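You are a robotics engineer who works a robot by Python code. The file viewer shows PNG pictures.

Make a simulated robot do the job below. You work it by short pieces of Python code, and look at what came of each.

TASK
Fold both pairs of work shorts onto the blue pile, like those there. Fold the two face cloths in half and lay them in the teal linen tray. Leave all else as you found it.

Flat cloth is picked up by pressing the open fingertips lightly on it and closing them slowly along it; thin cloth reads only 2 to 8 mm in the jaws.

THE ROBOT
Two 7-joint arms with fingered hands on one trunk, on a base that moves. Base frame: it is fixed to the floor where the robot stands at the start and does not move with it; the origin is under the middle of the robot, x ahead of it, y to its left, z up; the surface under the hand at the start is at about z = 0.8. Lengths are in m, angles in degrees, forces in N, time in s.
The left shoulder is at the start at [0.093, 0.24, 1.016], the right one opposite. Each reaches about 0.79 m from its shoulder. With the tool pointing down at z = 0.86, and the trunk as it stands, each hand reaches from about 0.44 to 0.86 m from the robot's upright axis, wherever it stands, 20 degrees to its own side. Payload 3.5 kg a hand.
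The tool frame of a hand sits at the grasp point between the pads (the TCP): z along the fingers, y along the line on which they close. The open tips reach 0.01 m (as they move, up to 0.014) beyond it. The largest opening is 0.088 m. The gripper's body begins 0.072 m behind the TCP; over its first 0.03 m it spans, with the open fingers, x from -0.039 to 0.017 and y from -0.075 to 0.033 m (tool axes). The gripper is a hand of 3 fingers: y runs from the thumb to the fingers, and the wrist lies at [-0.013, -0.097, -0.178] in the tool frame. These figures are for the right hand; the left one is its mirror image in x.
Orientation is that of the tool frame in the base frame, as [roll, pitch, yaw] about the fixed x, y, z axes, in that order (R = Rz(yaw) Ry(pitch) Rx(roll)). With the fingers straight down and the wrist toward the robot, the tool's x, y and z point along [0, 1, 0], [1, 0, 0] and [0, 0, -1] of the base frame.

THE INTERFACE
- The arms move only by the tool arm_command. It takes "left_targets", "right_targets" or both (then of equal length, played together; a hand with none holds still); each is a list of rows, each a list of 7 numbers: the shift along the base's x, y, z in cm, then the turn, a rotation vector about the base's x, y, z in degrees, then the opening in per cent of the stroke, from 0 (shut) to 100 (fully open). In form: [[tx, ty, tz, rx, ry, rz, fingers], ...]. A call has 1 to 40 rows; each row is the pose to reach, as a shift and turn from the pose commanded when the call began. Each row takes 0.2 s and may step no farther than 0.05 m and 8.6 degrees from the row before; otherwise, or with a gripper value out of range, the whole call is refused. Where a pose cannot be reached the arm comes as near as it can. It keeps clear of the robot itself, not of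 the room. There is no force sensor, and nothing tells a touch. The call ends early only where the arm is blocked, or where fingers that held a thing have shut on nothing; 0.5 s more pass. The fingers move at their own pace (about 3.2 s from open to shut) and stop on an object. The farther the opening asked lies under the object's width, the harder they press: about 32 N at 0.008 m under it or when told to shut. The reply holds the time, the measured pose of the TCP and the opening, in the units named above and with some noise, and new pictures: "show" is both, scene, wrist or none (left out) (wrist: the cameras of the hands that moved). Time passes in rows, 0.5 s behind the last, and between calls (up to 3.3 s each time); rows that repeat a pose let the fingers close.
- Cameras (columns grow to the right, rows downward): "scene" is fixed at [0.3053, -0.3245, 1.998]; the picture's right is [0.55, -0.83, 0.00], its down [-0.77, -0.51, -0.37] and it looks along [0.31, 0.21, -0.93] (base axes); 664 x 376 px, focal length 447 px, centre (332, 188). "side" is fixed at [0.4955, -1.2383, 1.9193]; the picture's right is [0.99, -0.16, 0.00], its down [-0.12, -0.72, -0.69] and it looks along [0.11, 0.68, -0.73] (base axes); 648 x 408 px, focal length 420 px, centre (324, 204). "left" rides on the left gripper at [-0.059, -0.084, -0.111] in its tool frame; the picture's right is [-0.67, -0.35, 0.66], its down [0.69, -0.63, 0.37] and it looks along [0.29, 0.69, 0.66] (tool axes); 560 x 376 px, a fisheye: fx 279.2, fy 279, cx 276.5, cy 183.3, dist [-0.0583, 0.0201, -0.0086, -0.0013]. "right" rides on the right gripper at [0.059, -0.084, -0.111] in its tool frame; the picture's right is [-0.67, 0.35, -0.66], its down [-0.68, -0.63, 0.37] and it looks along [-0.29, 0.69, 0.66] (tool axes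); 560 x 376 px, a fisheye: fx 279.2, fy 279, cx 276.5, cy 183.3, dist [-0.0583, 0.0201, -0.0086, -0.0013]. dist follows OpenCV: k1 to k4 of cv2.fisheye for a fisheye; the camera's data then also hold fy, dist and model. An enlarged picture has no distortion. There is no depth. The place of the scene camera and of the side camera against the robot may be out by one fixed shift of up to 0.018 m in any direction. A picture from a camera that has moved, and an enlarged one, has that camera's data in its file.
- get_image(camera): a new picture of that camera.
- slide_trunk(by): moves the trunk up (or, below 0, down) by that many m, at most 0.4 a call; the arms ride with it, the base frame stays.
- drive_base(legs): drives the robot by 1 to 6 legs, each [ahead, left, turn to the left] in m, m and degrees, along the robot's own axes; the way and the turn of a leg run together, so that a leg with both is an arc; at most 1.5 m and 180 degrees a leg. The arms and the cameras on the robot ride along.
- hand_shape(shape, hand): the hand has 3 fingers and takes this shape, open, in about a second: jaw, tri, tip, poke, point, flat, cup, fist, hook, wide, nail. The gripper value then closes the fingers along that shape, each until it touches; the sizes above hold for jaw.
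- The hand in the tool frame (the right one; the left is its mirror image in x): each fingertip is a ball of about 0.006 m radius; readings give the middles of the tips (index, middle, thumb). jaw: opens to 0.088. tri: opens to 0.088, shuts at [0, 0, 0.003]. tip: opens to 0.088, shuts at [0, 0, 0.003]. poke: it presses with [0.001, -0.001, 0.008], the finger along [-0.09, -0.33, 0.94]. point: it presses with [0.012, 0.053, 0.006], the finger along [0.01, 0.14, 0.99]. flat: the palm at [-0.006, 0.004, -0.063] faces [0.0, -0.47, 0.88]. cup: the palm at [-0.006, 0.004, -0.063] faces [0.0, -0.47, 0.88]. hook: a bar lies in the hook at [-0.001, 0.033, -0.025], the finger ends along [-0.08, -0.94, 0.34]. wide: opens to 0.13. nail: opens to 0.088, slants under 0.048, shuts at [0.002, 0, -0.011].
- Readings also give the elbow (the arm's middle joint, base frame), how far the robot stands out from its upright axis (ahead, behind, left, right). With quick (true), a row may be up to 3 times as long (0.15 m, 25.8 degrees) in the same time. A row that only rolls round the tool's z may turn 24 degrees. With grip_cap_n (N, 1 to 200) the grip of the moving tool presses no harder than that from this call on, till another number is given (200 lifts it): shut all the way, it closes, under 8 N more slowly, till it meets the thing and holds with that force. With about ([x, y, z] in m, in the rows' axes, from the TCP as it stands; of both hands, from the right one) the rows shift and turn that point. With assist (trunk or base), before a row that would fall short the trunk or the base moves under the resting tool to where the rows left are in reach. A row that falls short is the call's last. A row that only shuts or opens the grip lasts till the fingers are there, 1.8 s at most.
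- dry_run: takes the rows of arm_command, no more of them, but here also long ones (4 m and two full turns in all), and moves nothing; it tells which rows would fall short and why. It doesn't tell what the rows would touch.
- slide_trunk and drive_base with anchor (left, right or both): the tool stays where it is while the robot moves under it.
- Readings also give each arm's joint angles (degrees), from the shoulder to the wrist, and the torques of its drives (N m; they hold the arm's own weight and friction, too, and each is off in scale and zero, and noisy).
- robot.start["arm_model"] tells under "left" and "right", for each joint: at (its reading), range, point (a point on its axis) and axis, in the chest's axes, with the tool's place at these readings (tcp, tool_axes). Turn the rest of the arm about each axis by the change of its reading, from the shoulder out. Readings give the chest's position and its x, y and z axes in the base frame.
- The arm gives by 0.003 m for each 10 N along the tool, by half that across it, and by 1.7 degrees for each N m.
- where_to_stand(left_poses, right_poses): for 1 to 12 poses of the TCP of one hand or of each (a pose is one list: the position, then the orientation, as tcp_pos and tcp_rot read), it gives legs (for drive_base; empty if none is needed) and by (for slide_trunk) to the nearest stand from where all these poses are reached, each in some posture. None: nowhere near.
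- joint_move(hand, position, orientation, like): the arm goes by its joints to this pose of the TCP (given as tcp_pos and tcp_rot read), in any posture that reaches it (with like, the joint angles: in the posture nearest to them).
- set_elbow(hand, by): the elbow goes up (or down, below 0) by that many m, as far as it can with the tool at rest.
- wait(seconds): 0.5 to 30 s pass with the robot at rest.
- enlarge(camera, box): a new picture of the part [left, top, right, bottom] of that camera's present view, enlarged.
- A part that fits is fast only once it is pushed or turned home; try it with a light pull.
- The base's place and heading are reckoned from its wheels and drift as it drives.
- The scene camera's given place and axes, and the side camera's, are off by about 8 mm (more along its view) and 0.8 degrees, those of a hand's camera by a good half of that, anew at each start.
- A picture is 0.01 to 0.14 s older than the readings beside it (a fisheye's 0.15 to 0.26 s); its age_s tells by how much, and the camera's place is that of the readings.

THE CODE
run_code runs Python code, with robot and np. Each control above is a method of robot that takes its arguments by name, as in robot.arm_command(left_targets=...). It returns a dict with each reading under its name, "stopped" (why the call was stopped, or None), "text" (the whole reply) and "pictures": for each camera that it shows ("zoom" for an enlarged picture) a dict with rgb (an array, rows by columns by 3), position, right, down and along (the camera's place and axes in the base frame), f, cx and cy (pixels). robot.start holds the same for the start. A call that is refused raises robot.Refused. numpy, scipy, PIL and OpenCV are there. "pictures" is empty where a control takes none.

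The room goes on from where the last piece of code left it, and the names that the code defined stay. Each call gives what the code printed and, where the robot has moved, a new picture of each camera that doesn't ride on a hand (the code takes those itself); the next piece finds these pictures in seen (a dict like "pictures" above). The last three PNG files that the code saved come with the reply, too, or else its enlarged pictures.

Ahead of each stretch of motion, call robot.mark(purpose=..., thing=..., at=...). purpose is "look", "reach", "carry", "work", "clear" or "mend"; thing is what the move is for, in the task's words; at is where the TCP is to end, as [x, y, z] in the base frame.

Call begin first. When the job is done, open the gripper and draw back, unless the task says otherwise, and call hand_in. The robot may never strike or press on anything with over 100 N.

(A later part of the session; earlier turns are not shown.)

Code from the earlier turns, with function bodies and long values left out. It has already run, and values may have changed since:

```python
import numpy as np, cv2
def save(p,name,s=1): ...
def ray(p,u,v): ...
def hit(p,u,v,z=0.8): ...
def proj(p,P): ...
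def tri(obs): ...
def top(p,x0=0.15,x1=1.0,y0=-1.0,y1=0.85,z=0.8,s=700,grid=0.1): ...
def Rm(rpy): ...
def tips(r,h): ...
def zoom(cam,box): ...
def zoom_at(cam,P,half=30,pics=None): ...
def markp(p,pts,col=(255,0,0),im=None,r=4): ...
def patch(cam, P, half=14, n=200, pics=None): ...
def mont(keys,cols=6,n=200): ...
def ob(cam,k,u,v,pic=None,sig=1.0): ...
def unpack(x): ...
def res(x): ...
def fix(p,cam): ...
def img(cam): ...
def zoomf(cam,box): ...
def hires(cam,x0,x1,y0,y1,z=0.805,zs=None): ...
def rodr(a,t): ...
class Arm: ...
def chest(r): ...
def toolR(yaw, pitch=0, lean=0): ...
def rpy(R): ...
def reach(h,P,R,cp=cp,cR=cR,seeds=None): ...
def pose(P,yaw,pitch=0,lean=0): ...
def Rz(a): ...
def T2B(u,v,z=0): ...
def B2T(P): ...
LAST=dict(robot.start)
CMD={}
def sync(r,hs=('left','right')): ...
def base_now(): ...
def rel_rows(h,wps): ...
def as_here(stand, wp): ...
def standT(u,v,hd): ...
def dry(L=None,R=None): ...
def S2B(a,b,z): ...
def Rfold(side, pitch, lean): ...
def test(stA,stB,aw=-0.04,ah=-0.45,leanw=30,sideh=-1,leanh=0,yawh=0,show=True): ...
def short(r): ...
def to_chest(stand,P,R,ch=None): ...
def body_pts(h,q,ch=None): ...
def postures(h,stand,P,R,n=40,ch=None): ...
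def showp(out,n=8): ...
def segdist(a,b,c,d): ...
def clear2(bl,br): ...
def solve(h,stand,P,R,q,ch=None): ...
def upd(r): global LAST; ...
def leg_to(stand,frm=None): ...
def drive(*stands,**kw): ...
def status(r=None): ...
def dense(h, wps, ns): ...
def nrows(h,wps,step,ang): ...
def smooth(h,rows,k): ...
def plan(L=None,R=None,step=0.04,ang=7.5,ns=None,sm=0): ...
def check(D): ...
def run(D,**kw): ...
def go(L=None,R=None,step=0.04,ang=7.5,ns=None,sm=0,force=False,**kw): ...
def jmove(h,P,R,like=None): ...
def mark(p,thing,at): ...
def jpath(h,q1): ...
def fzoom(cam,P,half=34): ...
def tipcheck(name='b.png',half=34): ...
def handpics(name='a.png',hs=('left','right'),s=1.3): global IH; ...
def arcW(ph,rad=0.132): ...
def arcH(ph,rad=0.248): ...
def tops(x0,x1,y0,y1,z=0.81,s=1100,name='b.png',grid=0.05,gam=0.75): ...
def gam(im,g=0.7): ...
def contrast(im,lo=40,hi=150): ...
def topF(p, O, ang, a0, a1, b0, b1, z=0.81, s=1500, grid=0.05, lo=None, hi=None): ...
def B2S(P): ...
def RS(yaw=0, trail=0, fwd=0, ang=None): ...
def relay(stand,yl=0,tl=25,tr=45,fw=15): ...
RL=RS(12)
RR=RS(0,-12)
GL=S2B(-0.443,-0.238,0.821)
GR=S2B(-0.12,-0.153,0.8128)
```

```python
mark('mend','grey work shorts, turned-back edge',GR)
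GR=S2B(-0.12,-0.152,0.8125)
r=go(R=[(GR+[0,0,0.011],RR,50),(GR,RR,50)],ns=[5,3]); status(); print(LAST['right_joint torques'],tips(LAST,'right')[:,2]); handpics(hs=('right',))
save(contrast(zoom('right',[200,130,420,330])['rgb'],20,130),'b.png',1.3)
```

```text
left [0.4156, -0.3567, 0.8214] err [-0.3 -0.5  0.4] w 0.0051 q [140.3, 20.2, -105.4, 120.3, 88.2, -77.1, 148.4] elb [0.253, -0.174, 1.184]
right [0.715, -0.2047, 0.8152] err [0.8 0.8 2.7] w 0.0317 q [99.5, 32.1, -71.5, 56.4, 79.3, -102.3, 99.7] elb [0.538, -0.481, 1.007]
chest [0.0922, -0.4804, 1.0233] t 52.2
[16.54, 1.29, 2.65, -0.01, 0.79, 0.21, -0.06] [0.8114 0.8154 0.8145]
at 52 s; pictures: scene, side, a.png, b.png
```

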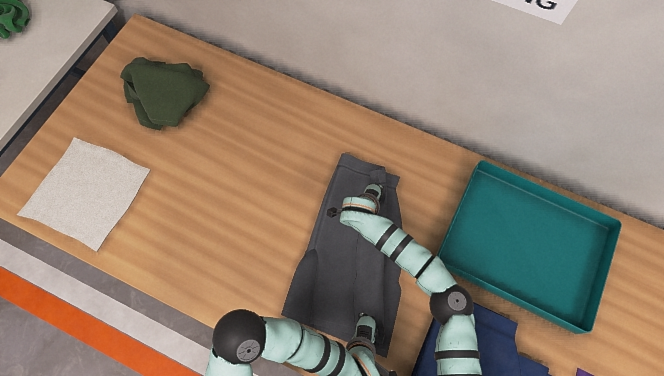

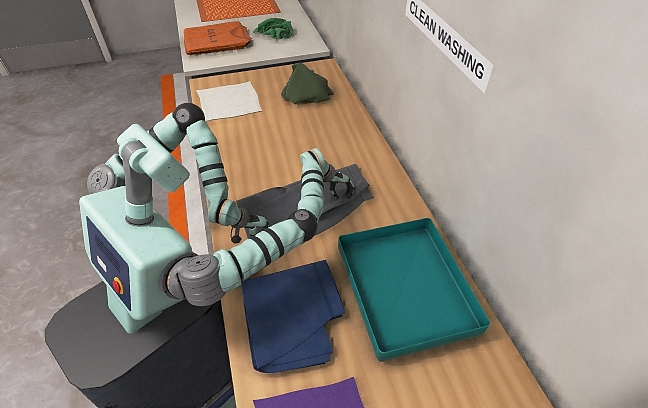

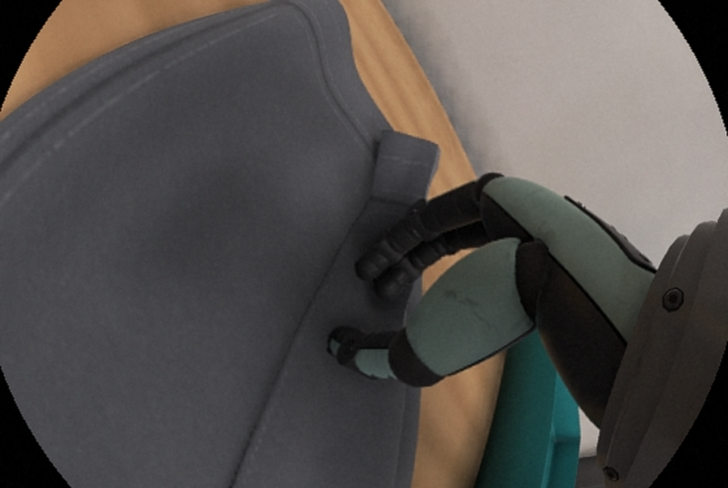

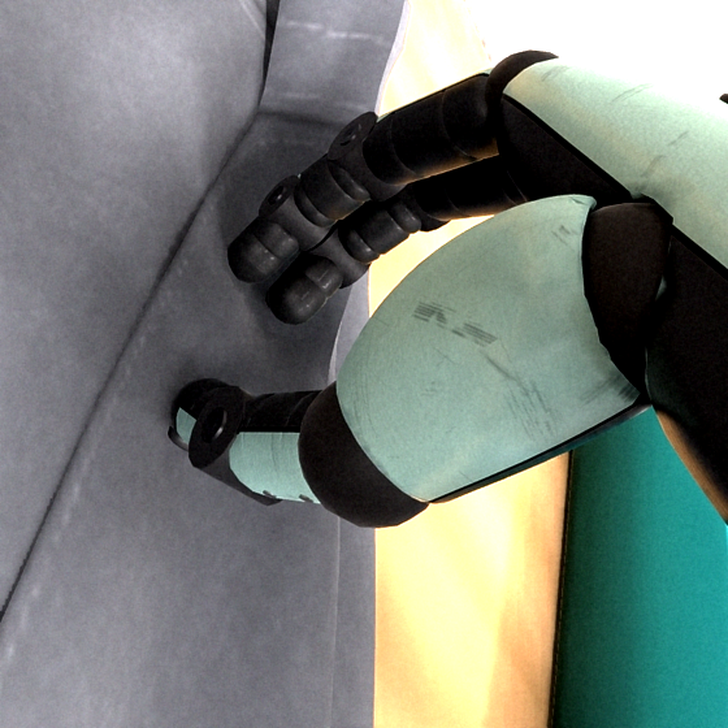

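```python
G2=GR+[0,0,0.001]
r=go(R=[(G2,RR,32),(G2,RR,0),(G2,RR,0)],ns=[1,7,1]); status(); print(LAST['right_fingertips'],LAST['right_joint torques'],tips(LAST,'right')[:,2]); handpics(hs=('right',))
save(contrast(zoom('right',[200,130,420,330])['rgb'],20,130),'b.png',1.3)
```

```text
STOPPED: stopped in row 9 (right hand): the held thing left the tool; the commanded pose is now the measured one
OFF clock: 55.4
left_tcp_pos: [0.4161, -0.3563, 0.8212]
left_tcp_rot: [179.9, 0.0, 113.6]
left_gripper_width: 0.0051
left_shape: jaw
left_fingertips: [[-0.0044, 0.01, 0.0035], [0.0118, 0.0067, 0.0016], [-0.0009, -0.0024, -0.0005]]
left_joint angles: [140.4, 20.2, -105.4, 120.3, 88.3, -77.1, 148.4]
left_joint torques: [10.73, 5.65, 3.98, -1.12, -0.06, -0.2, 0.14]
left_elbow: [0.253, -0.174, 1.185]
right_tcp_pos: [0.7152, -0.2042, 0.8151]
right_tcp_rot: [-179.9, 11.9, 102.0]
right_gripper_width: 0.0
right_shape: jaw
right_fingertips: [[0.0052, -0.0021, 0.0012], [-0.0088, -0.0074, -0.0007], [-0.0017, 0.0127, -0.0015]]
right_joint angles: [99.6, 32.1, -71.4, 56.3, 79.6, -102.5, 99.4]
right_joint torques: [19.92, 2.94, 3.64, 0.17, -0.16, -0.17, 0.0]
right_elbow: [0.539, -0.481, 1.007]
right joints allow a turn about the tool's z of: [30.0, -80.0]
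trunk travel left (down, up): [-0.112, 0.343]
robot x, y, heading: [0.0374, -0.5171, 36.4]
stands out: [0.77, 0.26, 0.3, 0.33]
chest position: [0.0931, -0.4798, 1.0229]
chest axes: [[0.7671, 0.5626, -0.3082], [-0.5913, 0.8065, 0.0007], [0.2489, 0.1817, 0.9513]]
stopped in row 9 (right hand): the held thing left the tool; the commanded pose is now the measured one
left [0.4161, -0.3563, 0.8212] err [ 0.2 -0.1  0.2] w 0.0051 q [140.4, 20.2, -105.4, 120.3, 88.3, -77.1, 148.4] elb [0.253, -0.174, 1.185]
right [0.7152, -0.2042, 0.8151] err [0. 0. 0.] w 0.0 q [99.6, 32.1, -71.4, 56.3, 79.6, -102.5, 99.4] elb [0.539, -0.481, 1.007]
chest [0.0931, -0.4798, 1.0229] t 55.4
[[0.0052, -0.0021, 0.0012], [-0.0088, -0.0074, -0.0007], [-0.0017, 0.0127, -0.0015]] [19.92, 2.94, 3.64, 0.17, -0.16, -0.17, 0.0] [0.8129 0.8176 0.8169]
at 55 s; pictures: scene, side, a.png, b.png
```

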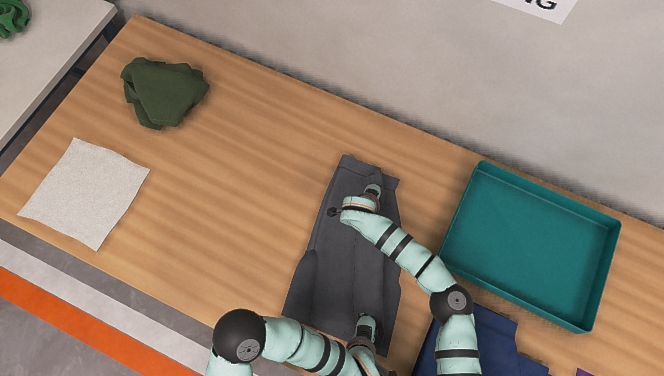

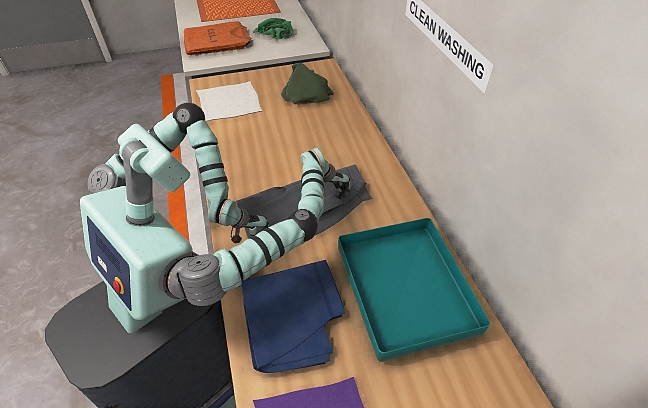

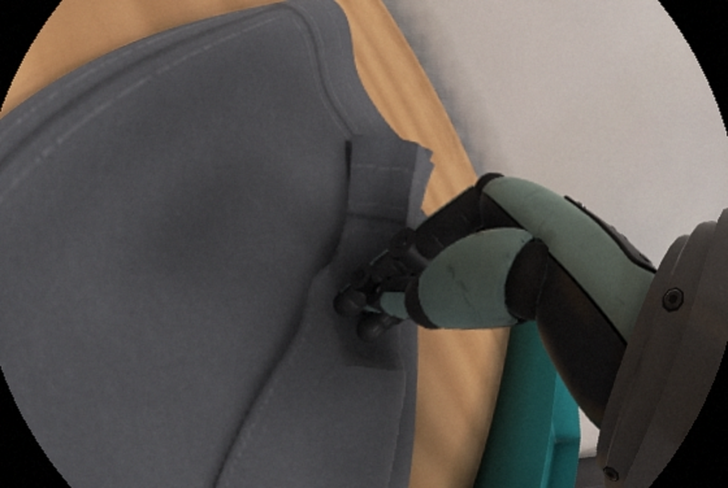

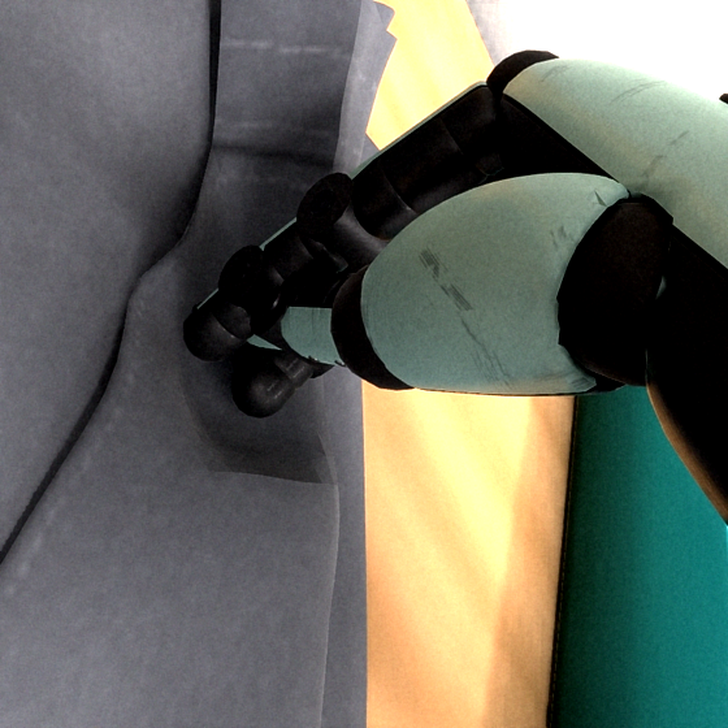

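```python
CMD['right'][2]=0
mark('mend','grey work shorts, turned-back edge',S2B(-0.445,-0.25,0.93))
RR2=RS(70)
r=go(L=[(GL,RL,0),(GL+[0,0,0.01],RL,0),(S2B(-0.447,-0.255,0.925),RS(5,5),0)],R=[(GR+[0,0,0.012],RR,85),(GR+[0,0,0.04],RR,85),(S2B(-0.13,-0.19,0.92),RR2,70)],ns=[4,3,10]); status(); print(LAST['right_fingertips']); handpics()
save(contrast(hires('side',0.38,0.86,-0.44,-0.03,zs=[0.8,0.93])['rgb'],20,160),'b.png',1.7)
save(contrast(hires('scene',0.38,0.86,-0.44,-0.03,zs=[0.8,0.93])['rgb'],20,160),'c.png',1.7)
```

```text
left [0.4158, -0.3738, 0.9252] err [ 0.3 -0.1  0.2] w 0.0048 q [151.1, 26.8, -96.2, 117.4, 106.7, -79.2, 127.6] elb [0.21, -0.179, 1.244]
right [0.7118, -0.2454, 0.9208] err [-0.5 -0.7  0.8] w 0.0637 q [91.8, 52.0, -44.9, 67.0, 111.1, -86.0, 11.2] elb [0.577, -0.588, 1.017]
chest [0.0932, -0.4804, 1.023] t 59.7
[[0.0056, 0.0372, 0.0037], [-0.0084, 0.0373, 0.0028], [0.0004, -0.0381, 0.0033]]
at 60 s; pictures: scene, side, a.png, b.png, c.png
```

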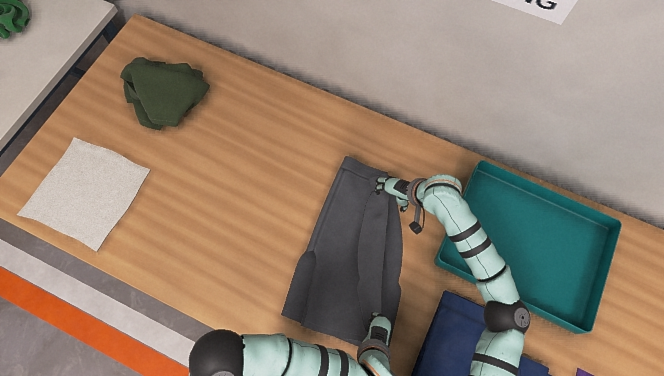

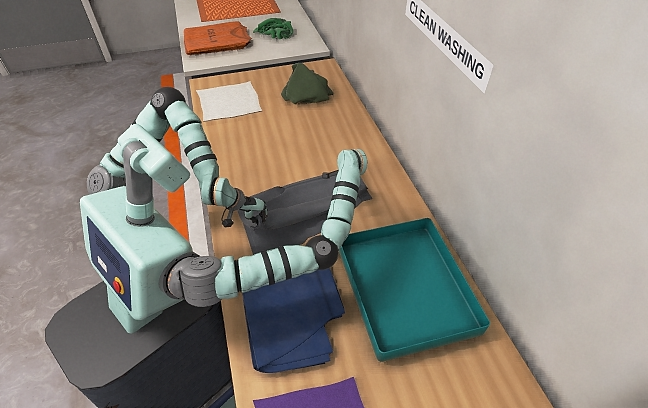

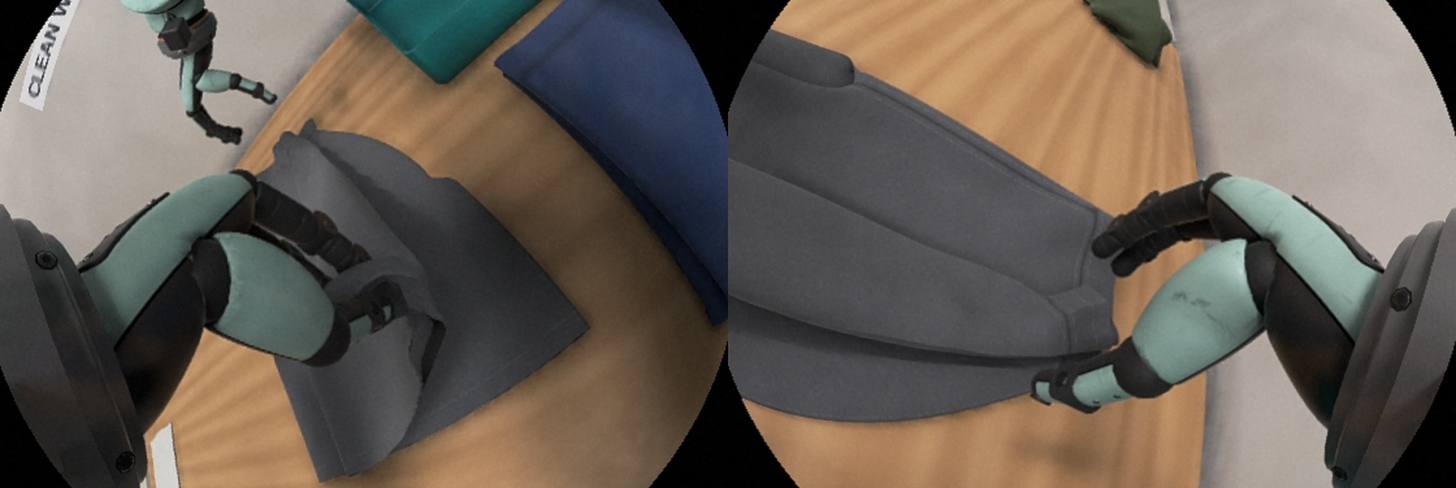

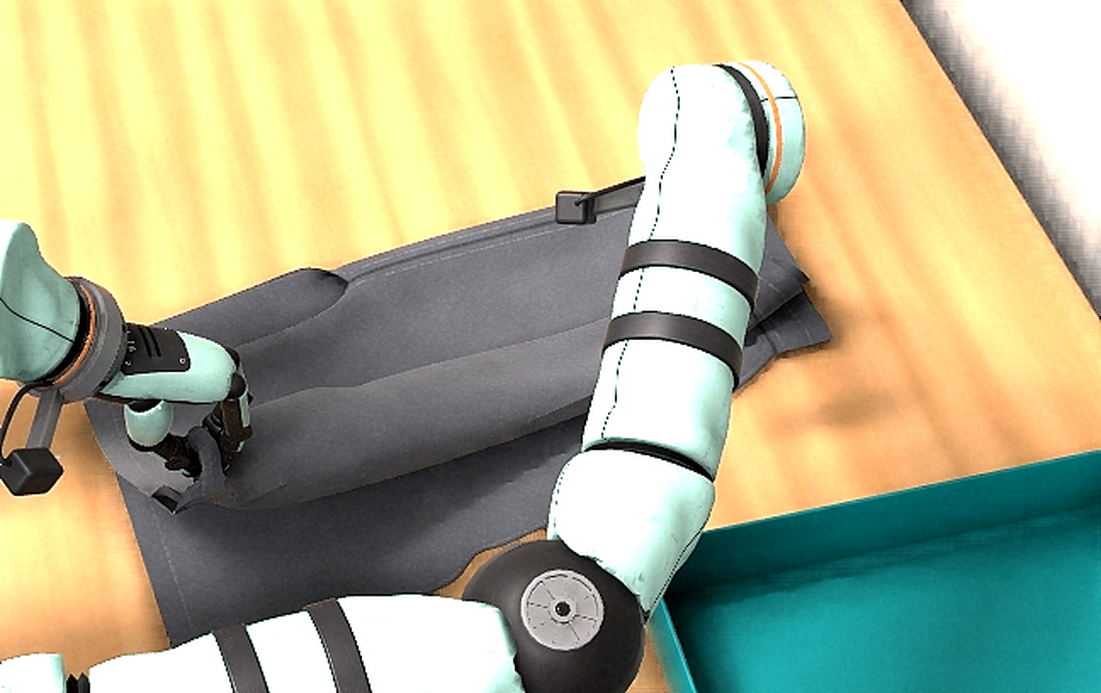

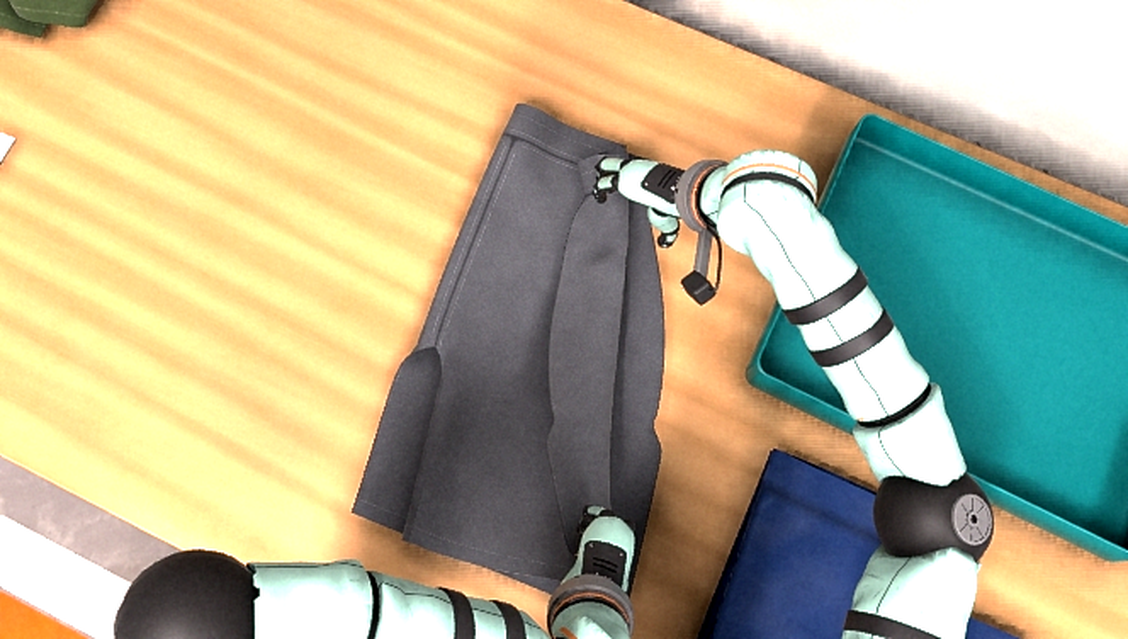

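```python
zA=hires('side',0.38,0.86,-0.44,-0.03,zs=[0.8,0.93]); zB=hires('scene',0.38,0.86,-0.44,-0.03,zs=[0.8,0.93])
def curve3d(pA,ptsA,pB,ptsB,zs=np.arange(0.8,1.0,0.001)):
    # for each pixel of A find the height at which it falls on the polyline in B
    ptsB=np.array(ptsB,float); d=np.concatenate([np.linspace(ptsB[i],ptsB[i+1],40) for i in range(len(ptsB)-1)]); out=[]
    for u,v in ptsA:
        X=np.array([hit(pA,u,v,z) for z in zs]); e=np.linalg.norm(proj(pB,X)[:,None]-d[None],axis=2).min(1); out.append(X[e.argmin()])
    return np.array(out)
eS=np.array([(585,195),(570,232),(556,280),(550,330),(550,380),(554,422),(549,445),(557,490)])/1.7
eD=np.array([(250,410),(300,390),(352,387),(420,369),(480,352),(540,337),(600,322),(700,300)])/1.7
for X in curve3d(zB,eS,zA,eD): print(B2S(X))
eR=(np.array([(728,157),(800,184),(870,207),(940,240),(1000,270),(1050,296)])-[728,0])/1.3
for X in curve3d(zB,eS,IH['right'],eR): print('r',B2S(X))
save(contrast(zoom('right',[0,60,330,350])['rgb'],30,140),'a.png',1.6)
save(contrast(zoom('left',[180,80,400,300])['rgb'],30,140),'b.png',1.5)
```

```text
[-0.0777 -0.1337  0.807 ]
[-0.1245 -0.133   0.808 ]
[-0.1833 -0.1378  0.816 ]
[-0.2407 -0.1511  0.832 ]
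[-0.2935 -0.1692  0.851 ]
[-0.3348 -0.1871  0.871 ]
[-0.3589 -0.1901  0.882 ]
[-0.3978 -0.2109  0.902 ]
r [-0.0793 -0.1339  0.811 ]
r [-0.127  -0.1333  0.815 ]
r [-0.1864 -0.1382  0.826 ]
r [-0.2431 -0.1513  0.841 ]
r [-0.2946 -0.1693  0.856 ]
r [-0.3323 -0.1871  0.858 ]
r [-0.3521 -0.1902  0.842 ]
r [-0.389  -0.2123  0.838 ]
at 60 s; pictures: a.png, b.png
```

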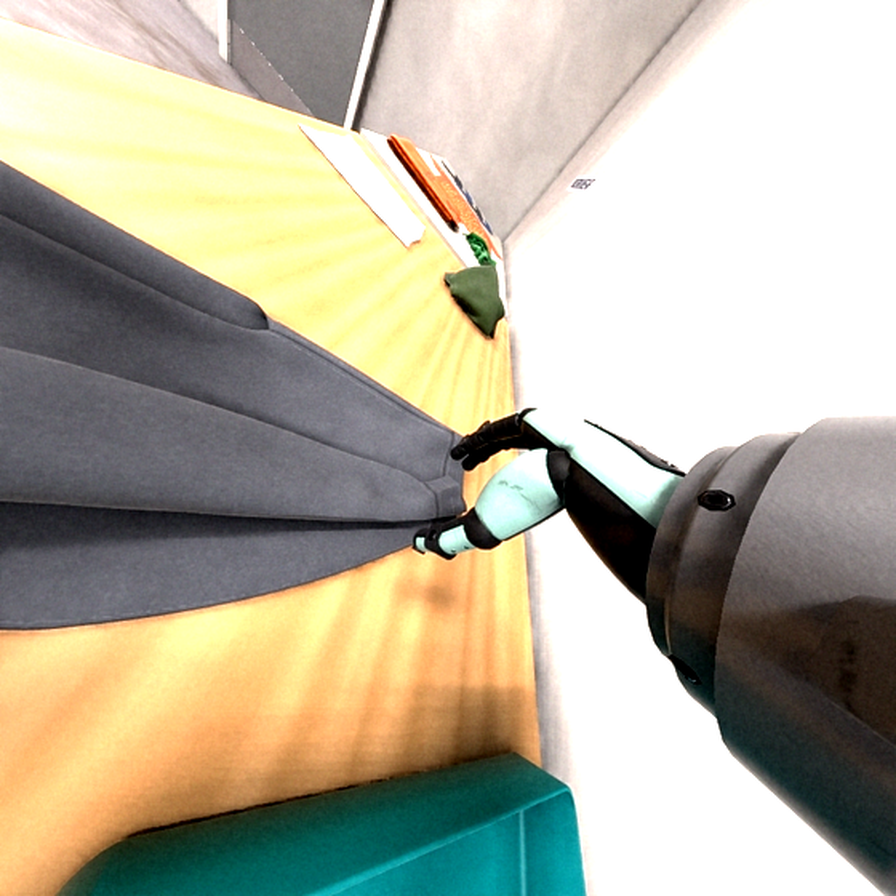

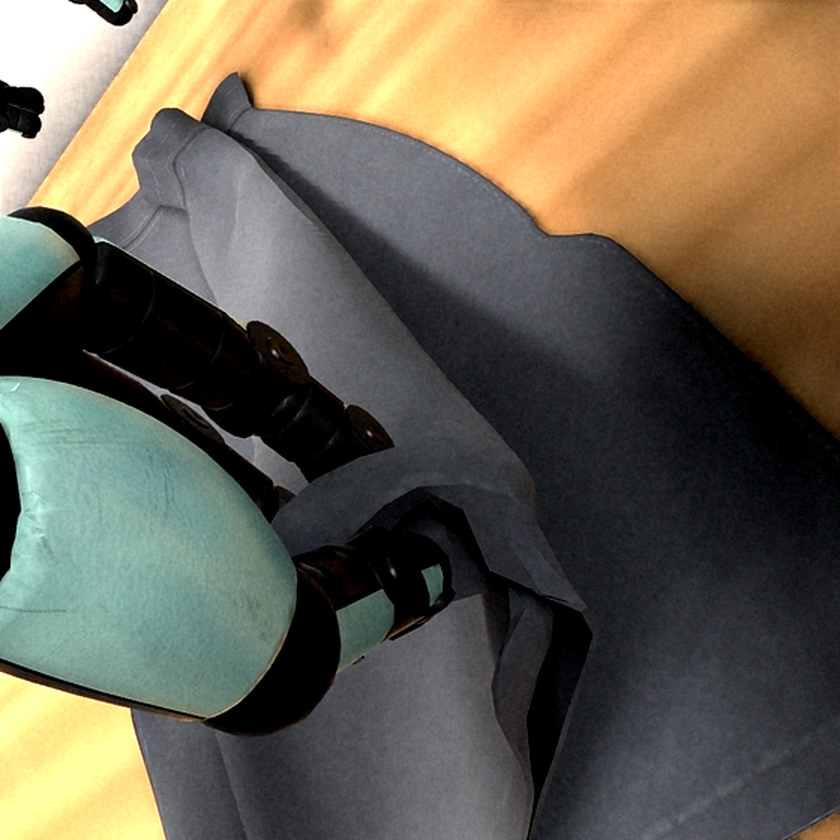

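```python
RE=RS(90,-45,22)
E1=S2B(-0.225,-0.162,0.841)
D=plan(R=[(E1-0.06*RE[:,2]+[0,0,0.01],RE,50),(E1-0.022*RE[:,2],RE,50)],step=0.03)
print(check(D))
fut=[(E1,RE,50),(S2B(-0.14,-0.16,0.836),RE,20),(S2B(-0.14,-0.17,0.9),RS(90,-15,20),0),(S2B(-0.135,0.0,1.04),RS(90,0,30),0),(S2B(-0.135,-0.11,0.93),RS(90,25,25),0),(S2B(-0.135,-0.225,0.83),RS(90,35,15),0)]
print(short(dry(R=[D['right'][-1]]+fut)))
```

```text
OK
R:row 5 [the arm is stretched; short by 0.006 m and 0.0 degrees]
at 60 s; pictures: scene, side
```

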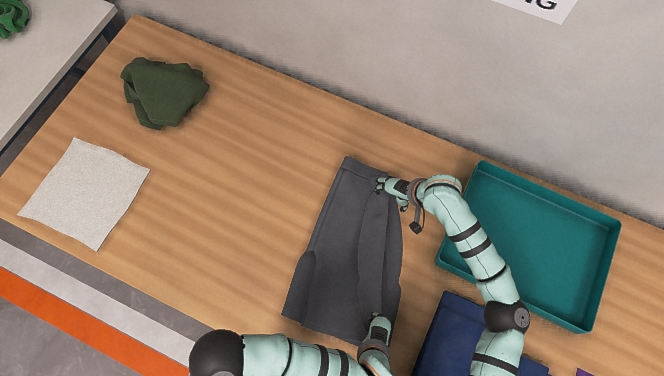

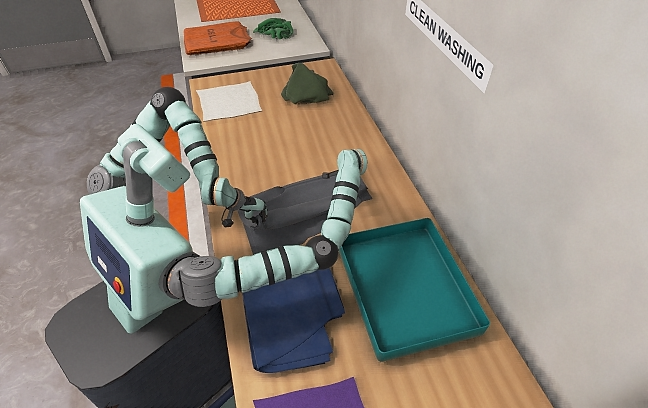

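```python
mark('mend','grey work shorts, turned-back edge',E1)
r=run(D); status(); handpics()
save(contrast(zoom('right',[150,110,430,376])['rgb'],20,140),'b.png',1.4)
zA=fzoom('side',E1,34); zB=fzoom('scene',E1,34)
save(np.hstack([markp(zA,tips(LAST,'right'),im=contrast(zA['rgb'],20,160))[:376],markp(zB,tips(LAST,'right'),im=contrast(zB['rgb'],20,160))]),'c.png')
```

```text
left [0.4154, -0.3727, 0.9246] err [-0.1  1.  -0.4] w 0.0048 q [151.1, 26.8, -96.2, 117.5, 106.6, -79.2, 127.7] elb [0.21, -0.179, 1.244]
right [0.6018, -0.2252, 0.8558] err [-0.7 -0.7  0.4] w 0.0432 q [104.4, 32.8, -70.3, 71.0, 111.6, -118.9, 18.7] elb [0.537, -0.477, 1.034]
chest [0.0929, -0.4798, 1.023] t 62.2
at 62 s; pictures: scene, side, a.png, b.png, c.png
```

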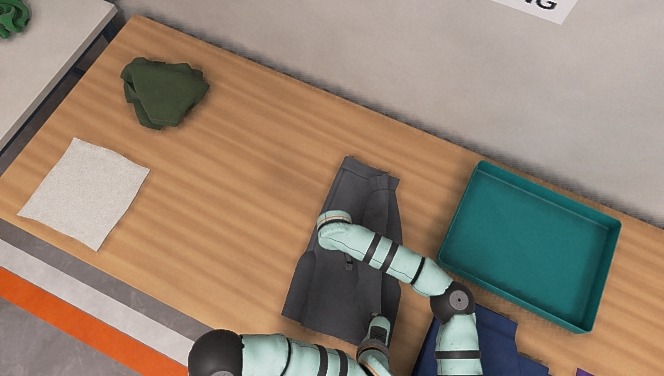

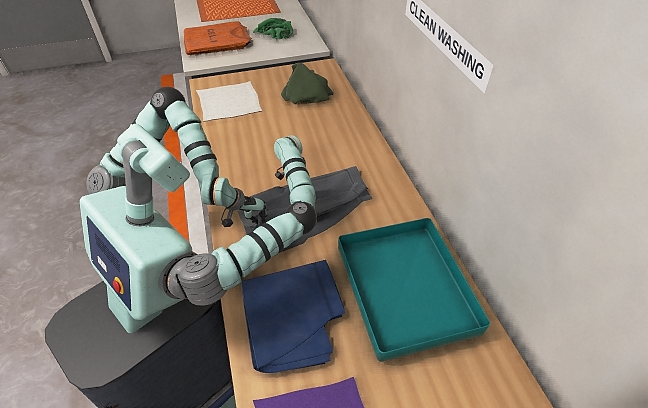

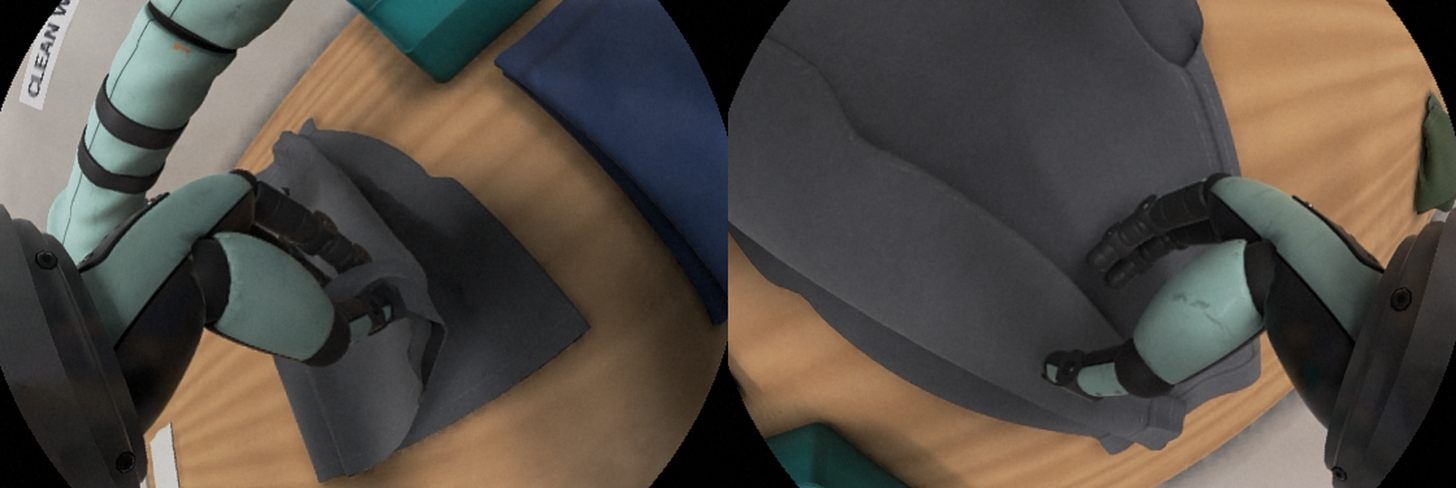

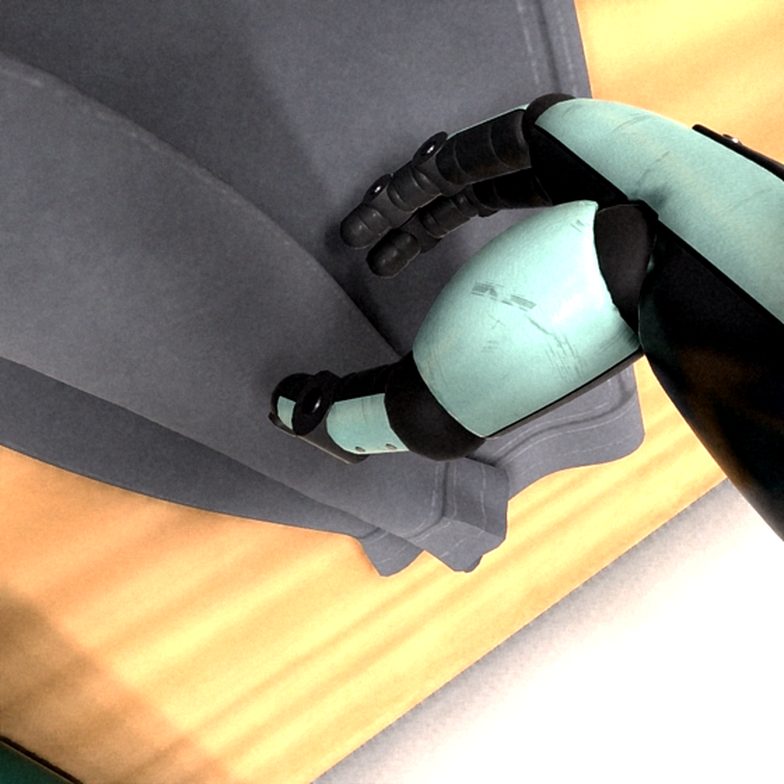

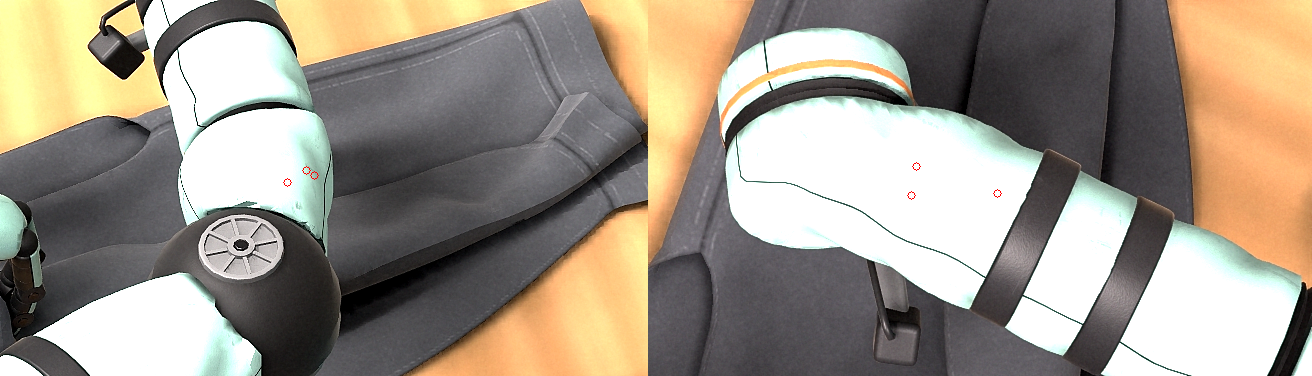

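```python
r=go(R=[(S2B(-0.228,-0.157,0.841),RE,50),(S2B(-0.225,-0.183,0.842),RE,50)],ns=[2,3]); status(); print([B2S(t) for t in tips(LAST,'right')]); handpics()
save(contrast(zoom('right',[150,110,430,376])['rgb'],20,140),'b.png',1.4)
```

```text
left [0.4155, -0.3729, 0.9244] err [ 0.   0.8 -0.6] w 0.0048 q [151.0, 26.8, -96.3, 117.5, 106.6, -79.2, 127.6] elb [0.21, -0.179, 1.243]
right [0.6174, -0.2581, 0.8427] err [-0.5 -0.6  0.7] w 0.0432 q [101.1, 39.1, -70.0, 78.3, 110.4, -117.4, 18.5] elb [0.554, -0.51, 1.026]
chest [0.0929, -0.48, 1.023] t 63.6
[array([-0.2291, -0.167 ,  0.8193]), array([-0.2156, -0.1642,  0.8223]), array([-0.2247, -0.2057,  0.8615])]
at 64 s; pictures: scene, side, a.png, b.png
```

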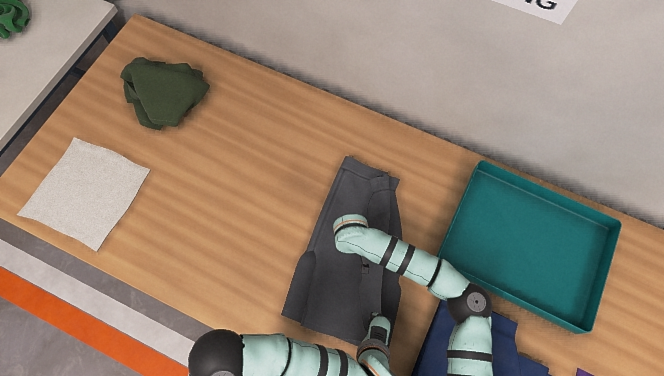

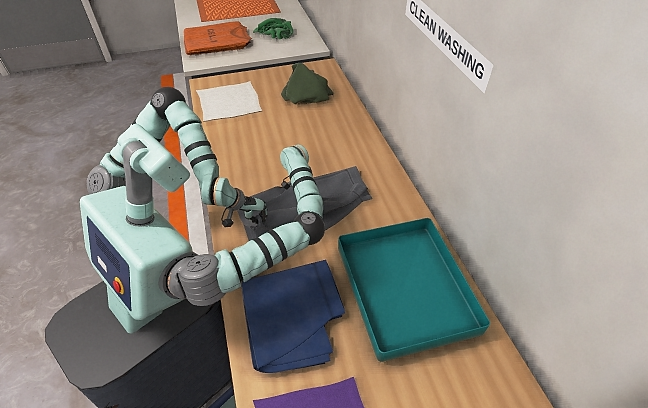

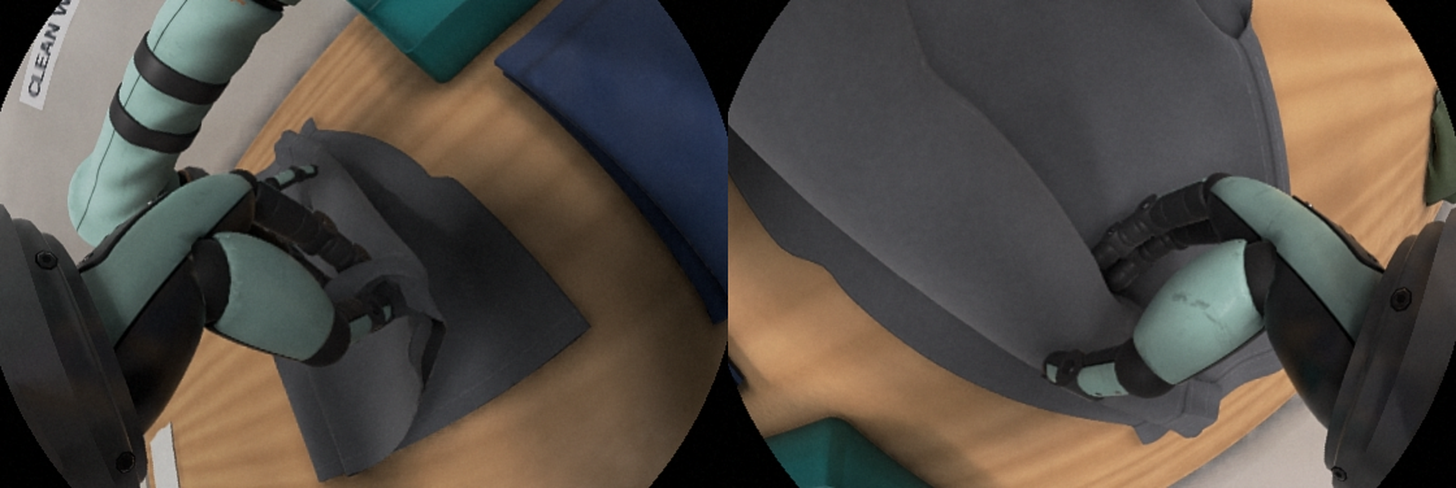

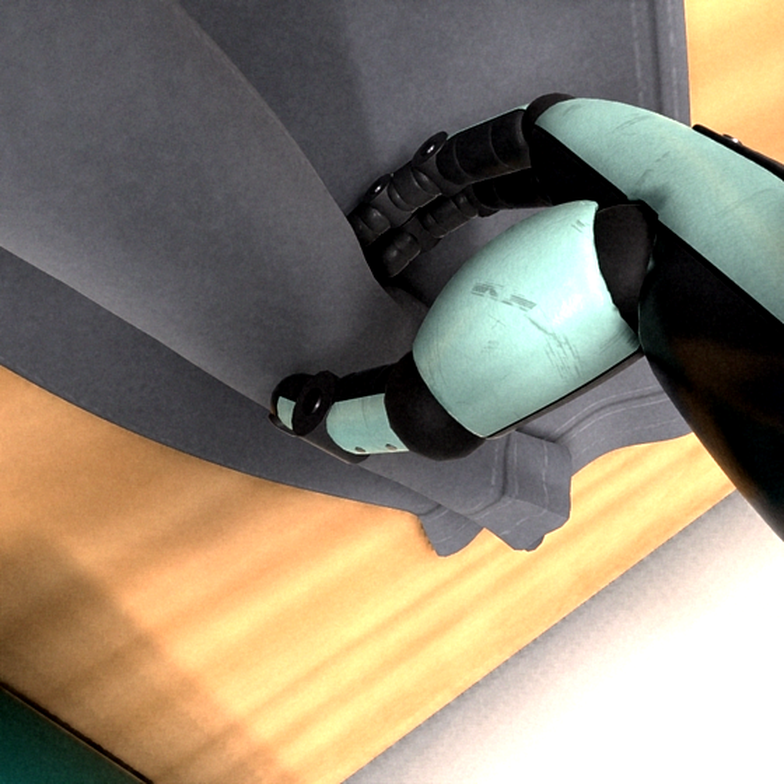

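```python
RE2=RS(90,-48,6)
r=go(R=[(S2B(-0.25,-0.165,0.845),RS(90,-46,15),50),(S2B(-0.29,-0.175,0.85),RE2,48),(S2B(-0.29,-0.205,0.856),RE2,45)],ns=[2,3,3]); status(); print([B2S(t) for t in tips(LAST,'right')]); handpics()
save(contrast(zoom('right',[150,110,430,376])['rgb'],20,140),'b.png',1.4)
```

```text
left [0.4155, -0.373, 0.9245] err [ 0.   0.7 -0.5] w 0.0048 q [151.0, 26.8, -96.3, 117.5, 106.6, -79.2, 127.6] elb [0.21, -0.179, 1.243]
right [0.5576, -0.2934, 0.8565] err [-1.2 -1.   0.5] w 0.0403 q [106.1, 42.4, -75.8, 83.7, 132.4, -123.1, 36.5] elb [0.557, -0.519, 1.055]
chest [0.0928, -0.4802, 1.0231] t 65.6
[array([-0.2964, -0.1909,  0.8348]), array([-0.2824, -0.1893,  0.8366]), array([-0.2905, -0.2245,  0.8741])]
at 66 s; pictures: scene, side, a.png, b.png
```

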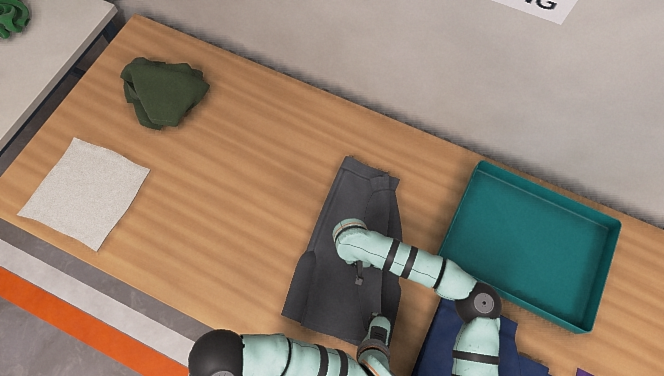

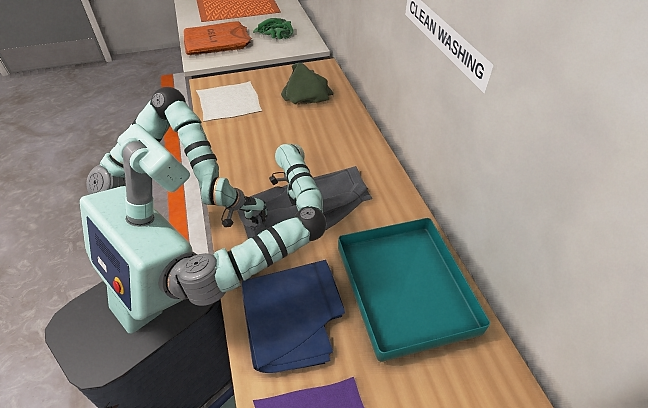

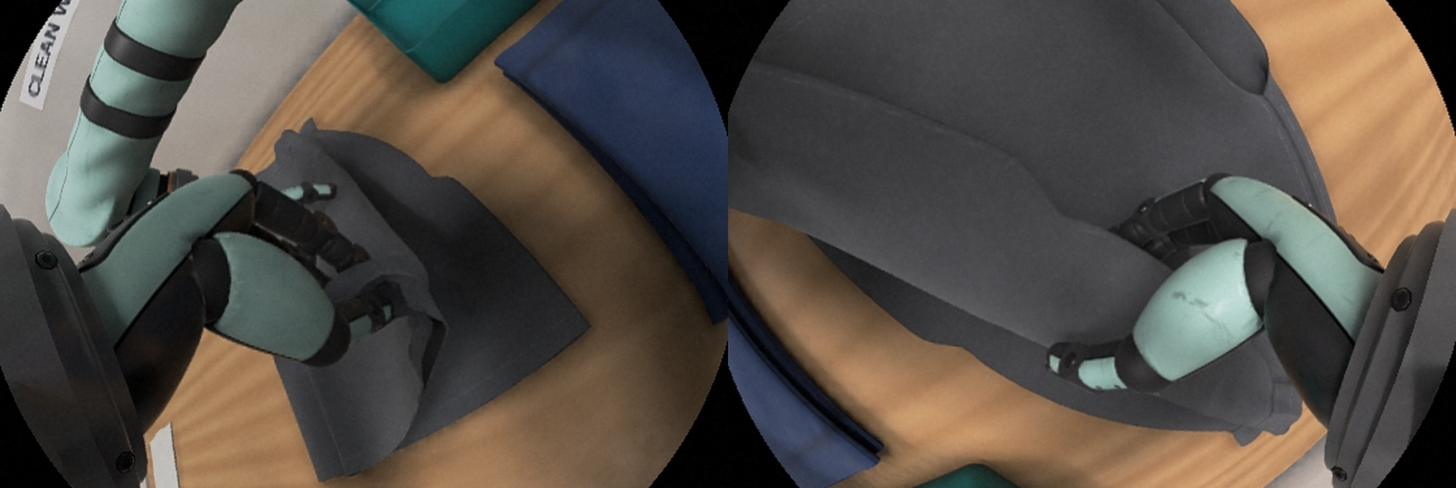

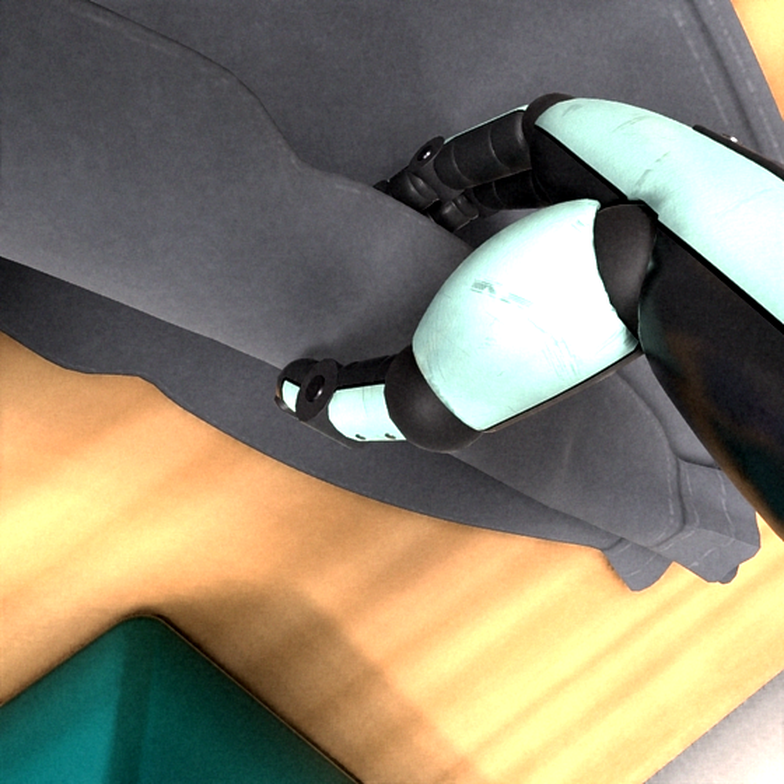

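```python
RE3=RS(90,-42,18)
r=go(R=[(S2B(-0.21,-0.19,0.856),RS(90,-46,12),42),(S2B(-0.135,-0.181,0.848),RE3,38)],ns=[5,5]); status(); print([B2S(t) for t in tips(LAST,'right')]); handpics()
save(contrast(zoom('right',[150,110,430,376])['rgb'],20,140),'b.png',1.4)
```

```text
left [0.4154, -0.373, 0.9245] err [-0.1  0.7 -0.5] w 0.0048 q [151.1, 26.8, -96.2, 117.6, 106.6, -79.2, 127.7] elb [0.21, -0.179, 1.244]
right [0.7053, -0.2374, 0.8486] err [-0.2 -0.5  0.6] w 0.0346 q [103.5, 30.0, -65.1, 43.3, 104.8, -109.4, -7.6] elb [0.53, -0.466, 1.027]
chest [0.093, -0.4799, 1.023] t 68.2
[array([-0.1393, -0.1667,  0.8297]), array([-0.1254, -0.1642,  0.8323]), array([-0.1353, -0.201 ,  0.8631])]
at 69 s; pictures: scene, side, a.png, b.png
```

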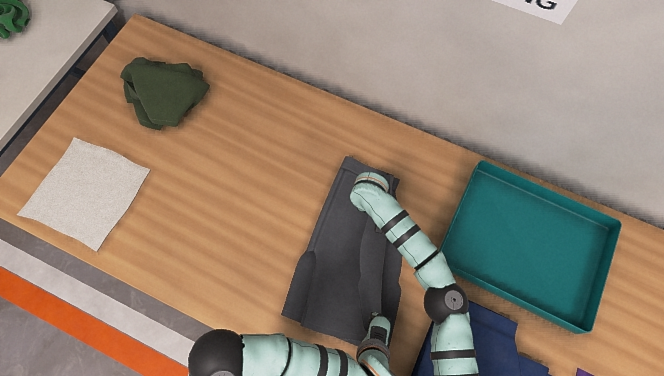

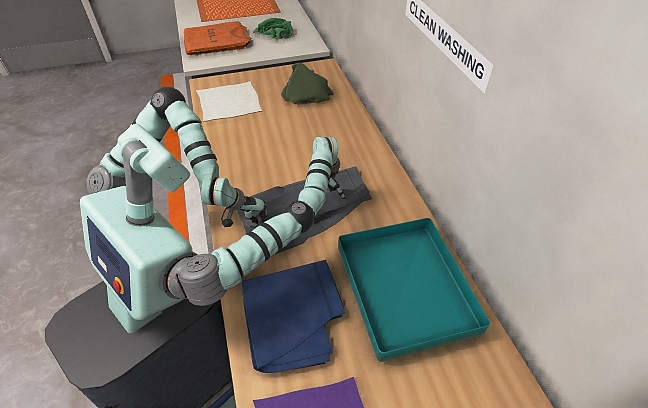

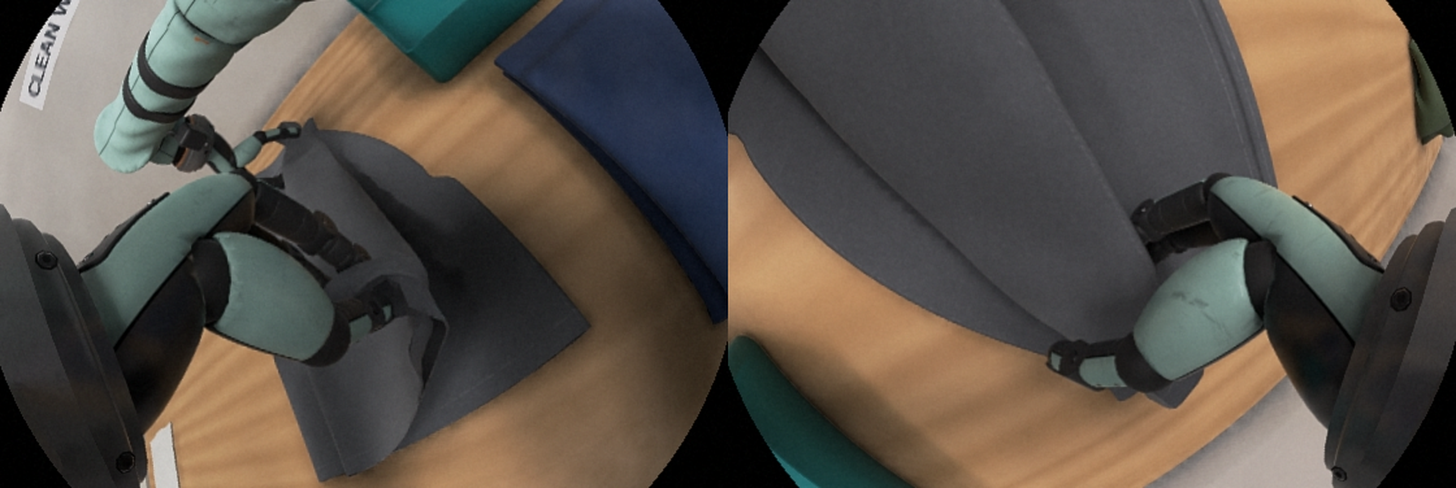

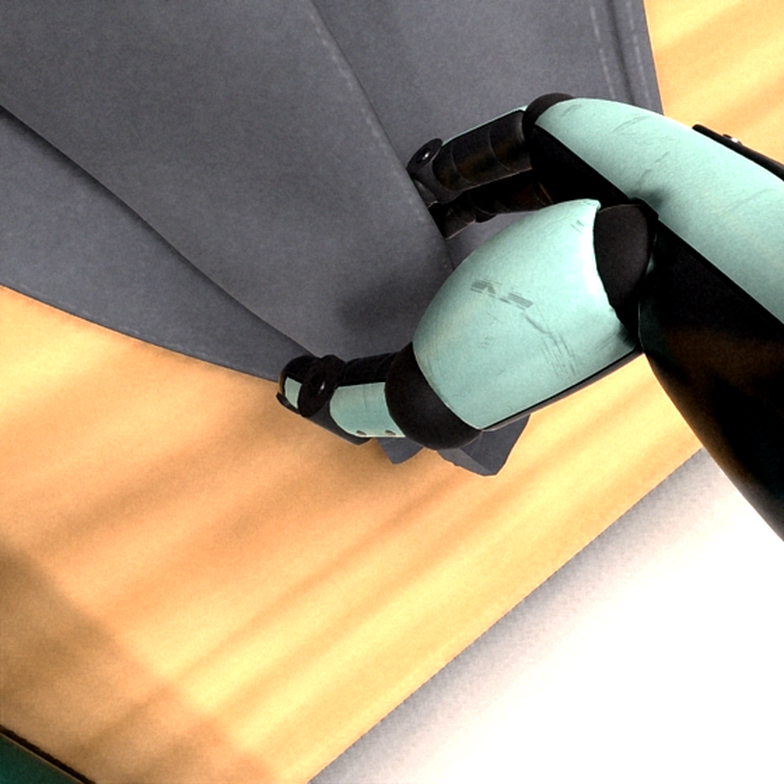

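```python
G=S2B(-0.135,-0.176,0.844)
r=go(R=[(G,RE3,0),(G,RE3,0)],ns=[6,2],grip_cap_n=12); status(); print(LAST['right_fingertips']); handpics()
save(contrast(zoom('right',[150,110,430,376])['rgb'],20,140),'b.png',1.4)
```

```text
left [0.4154, -0.3728, 0.9245] err [-0.1  0.9 -0.5] w 0.0035 q [151.1, 26.8, -96.2, 117.5, 106.6, -79.2, 127.7] elb [0.21, -0.179, 1.244]
right [0.704, -0.2324, 0.8448] err [-0.5 -0.3  0.8] w 0.0 q [103.6, 28.6, -65.2, 41.3, 104.1, -108.6, -8.5] elb [0.526, -0.46, 1.026]
chest [0.093, -0.4798, 1.023] t 71.7
[[0.0065, -0.0001, 0.0032], [-0.0089, 0.0019, 0.0056], [-0.0016, -0.0081, 0.003]]
at 72 s; pictures: scene, side, a.png, b.png
```

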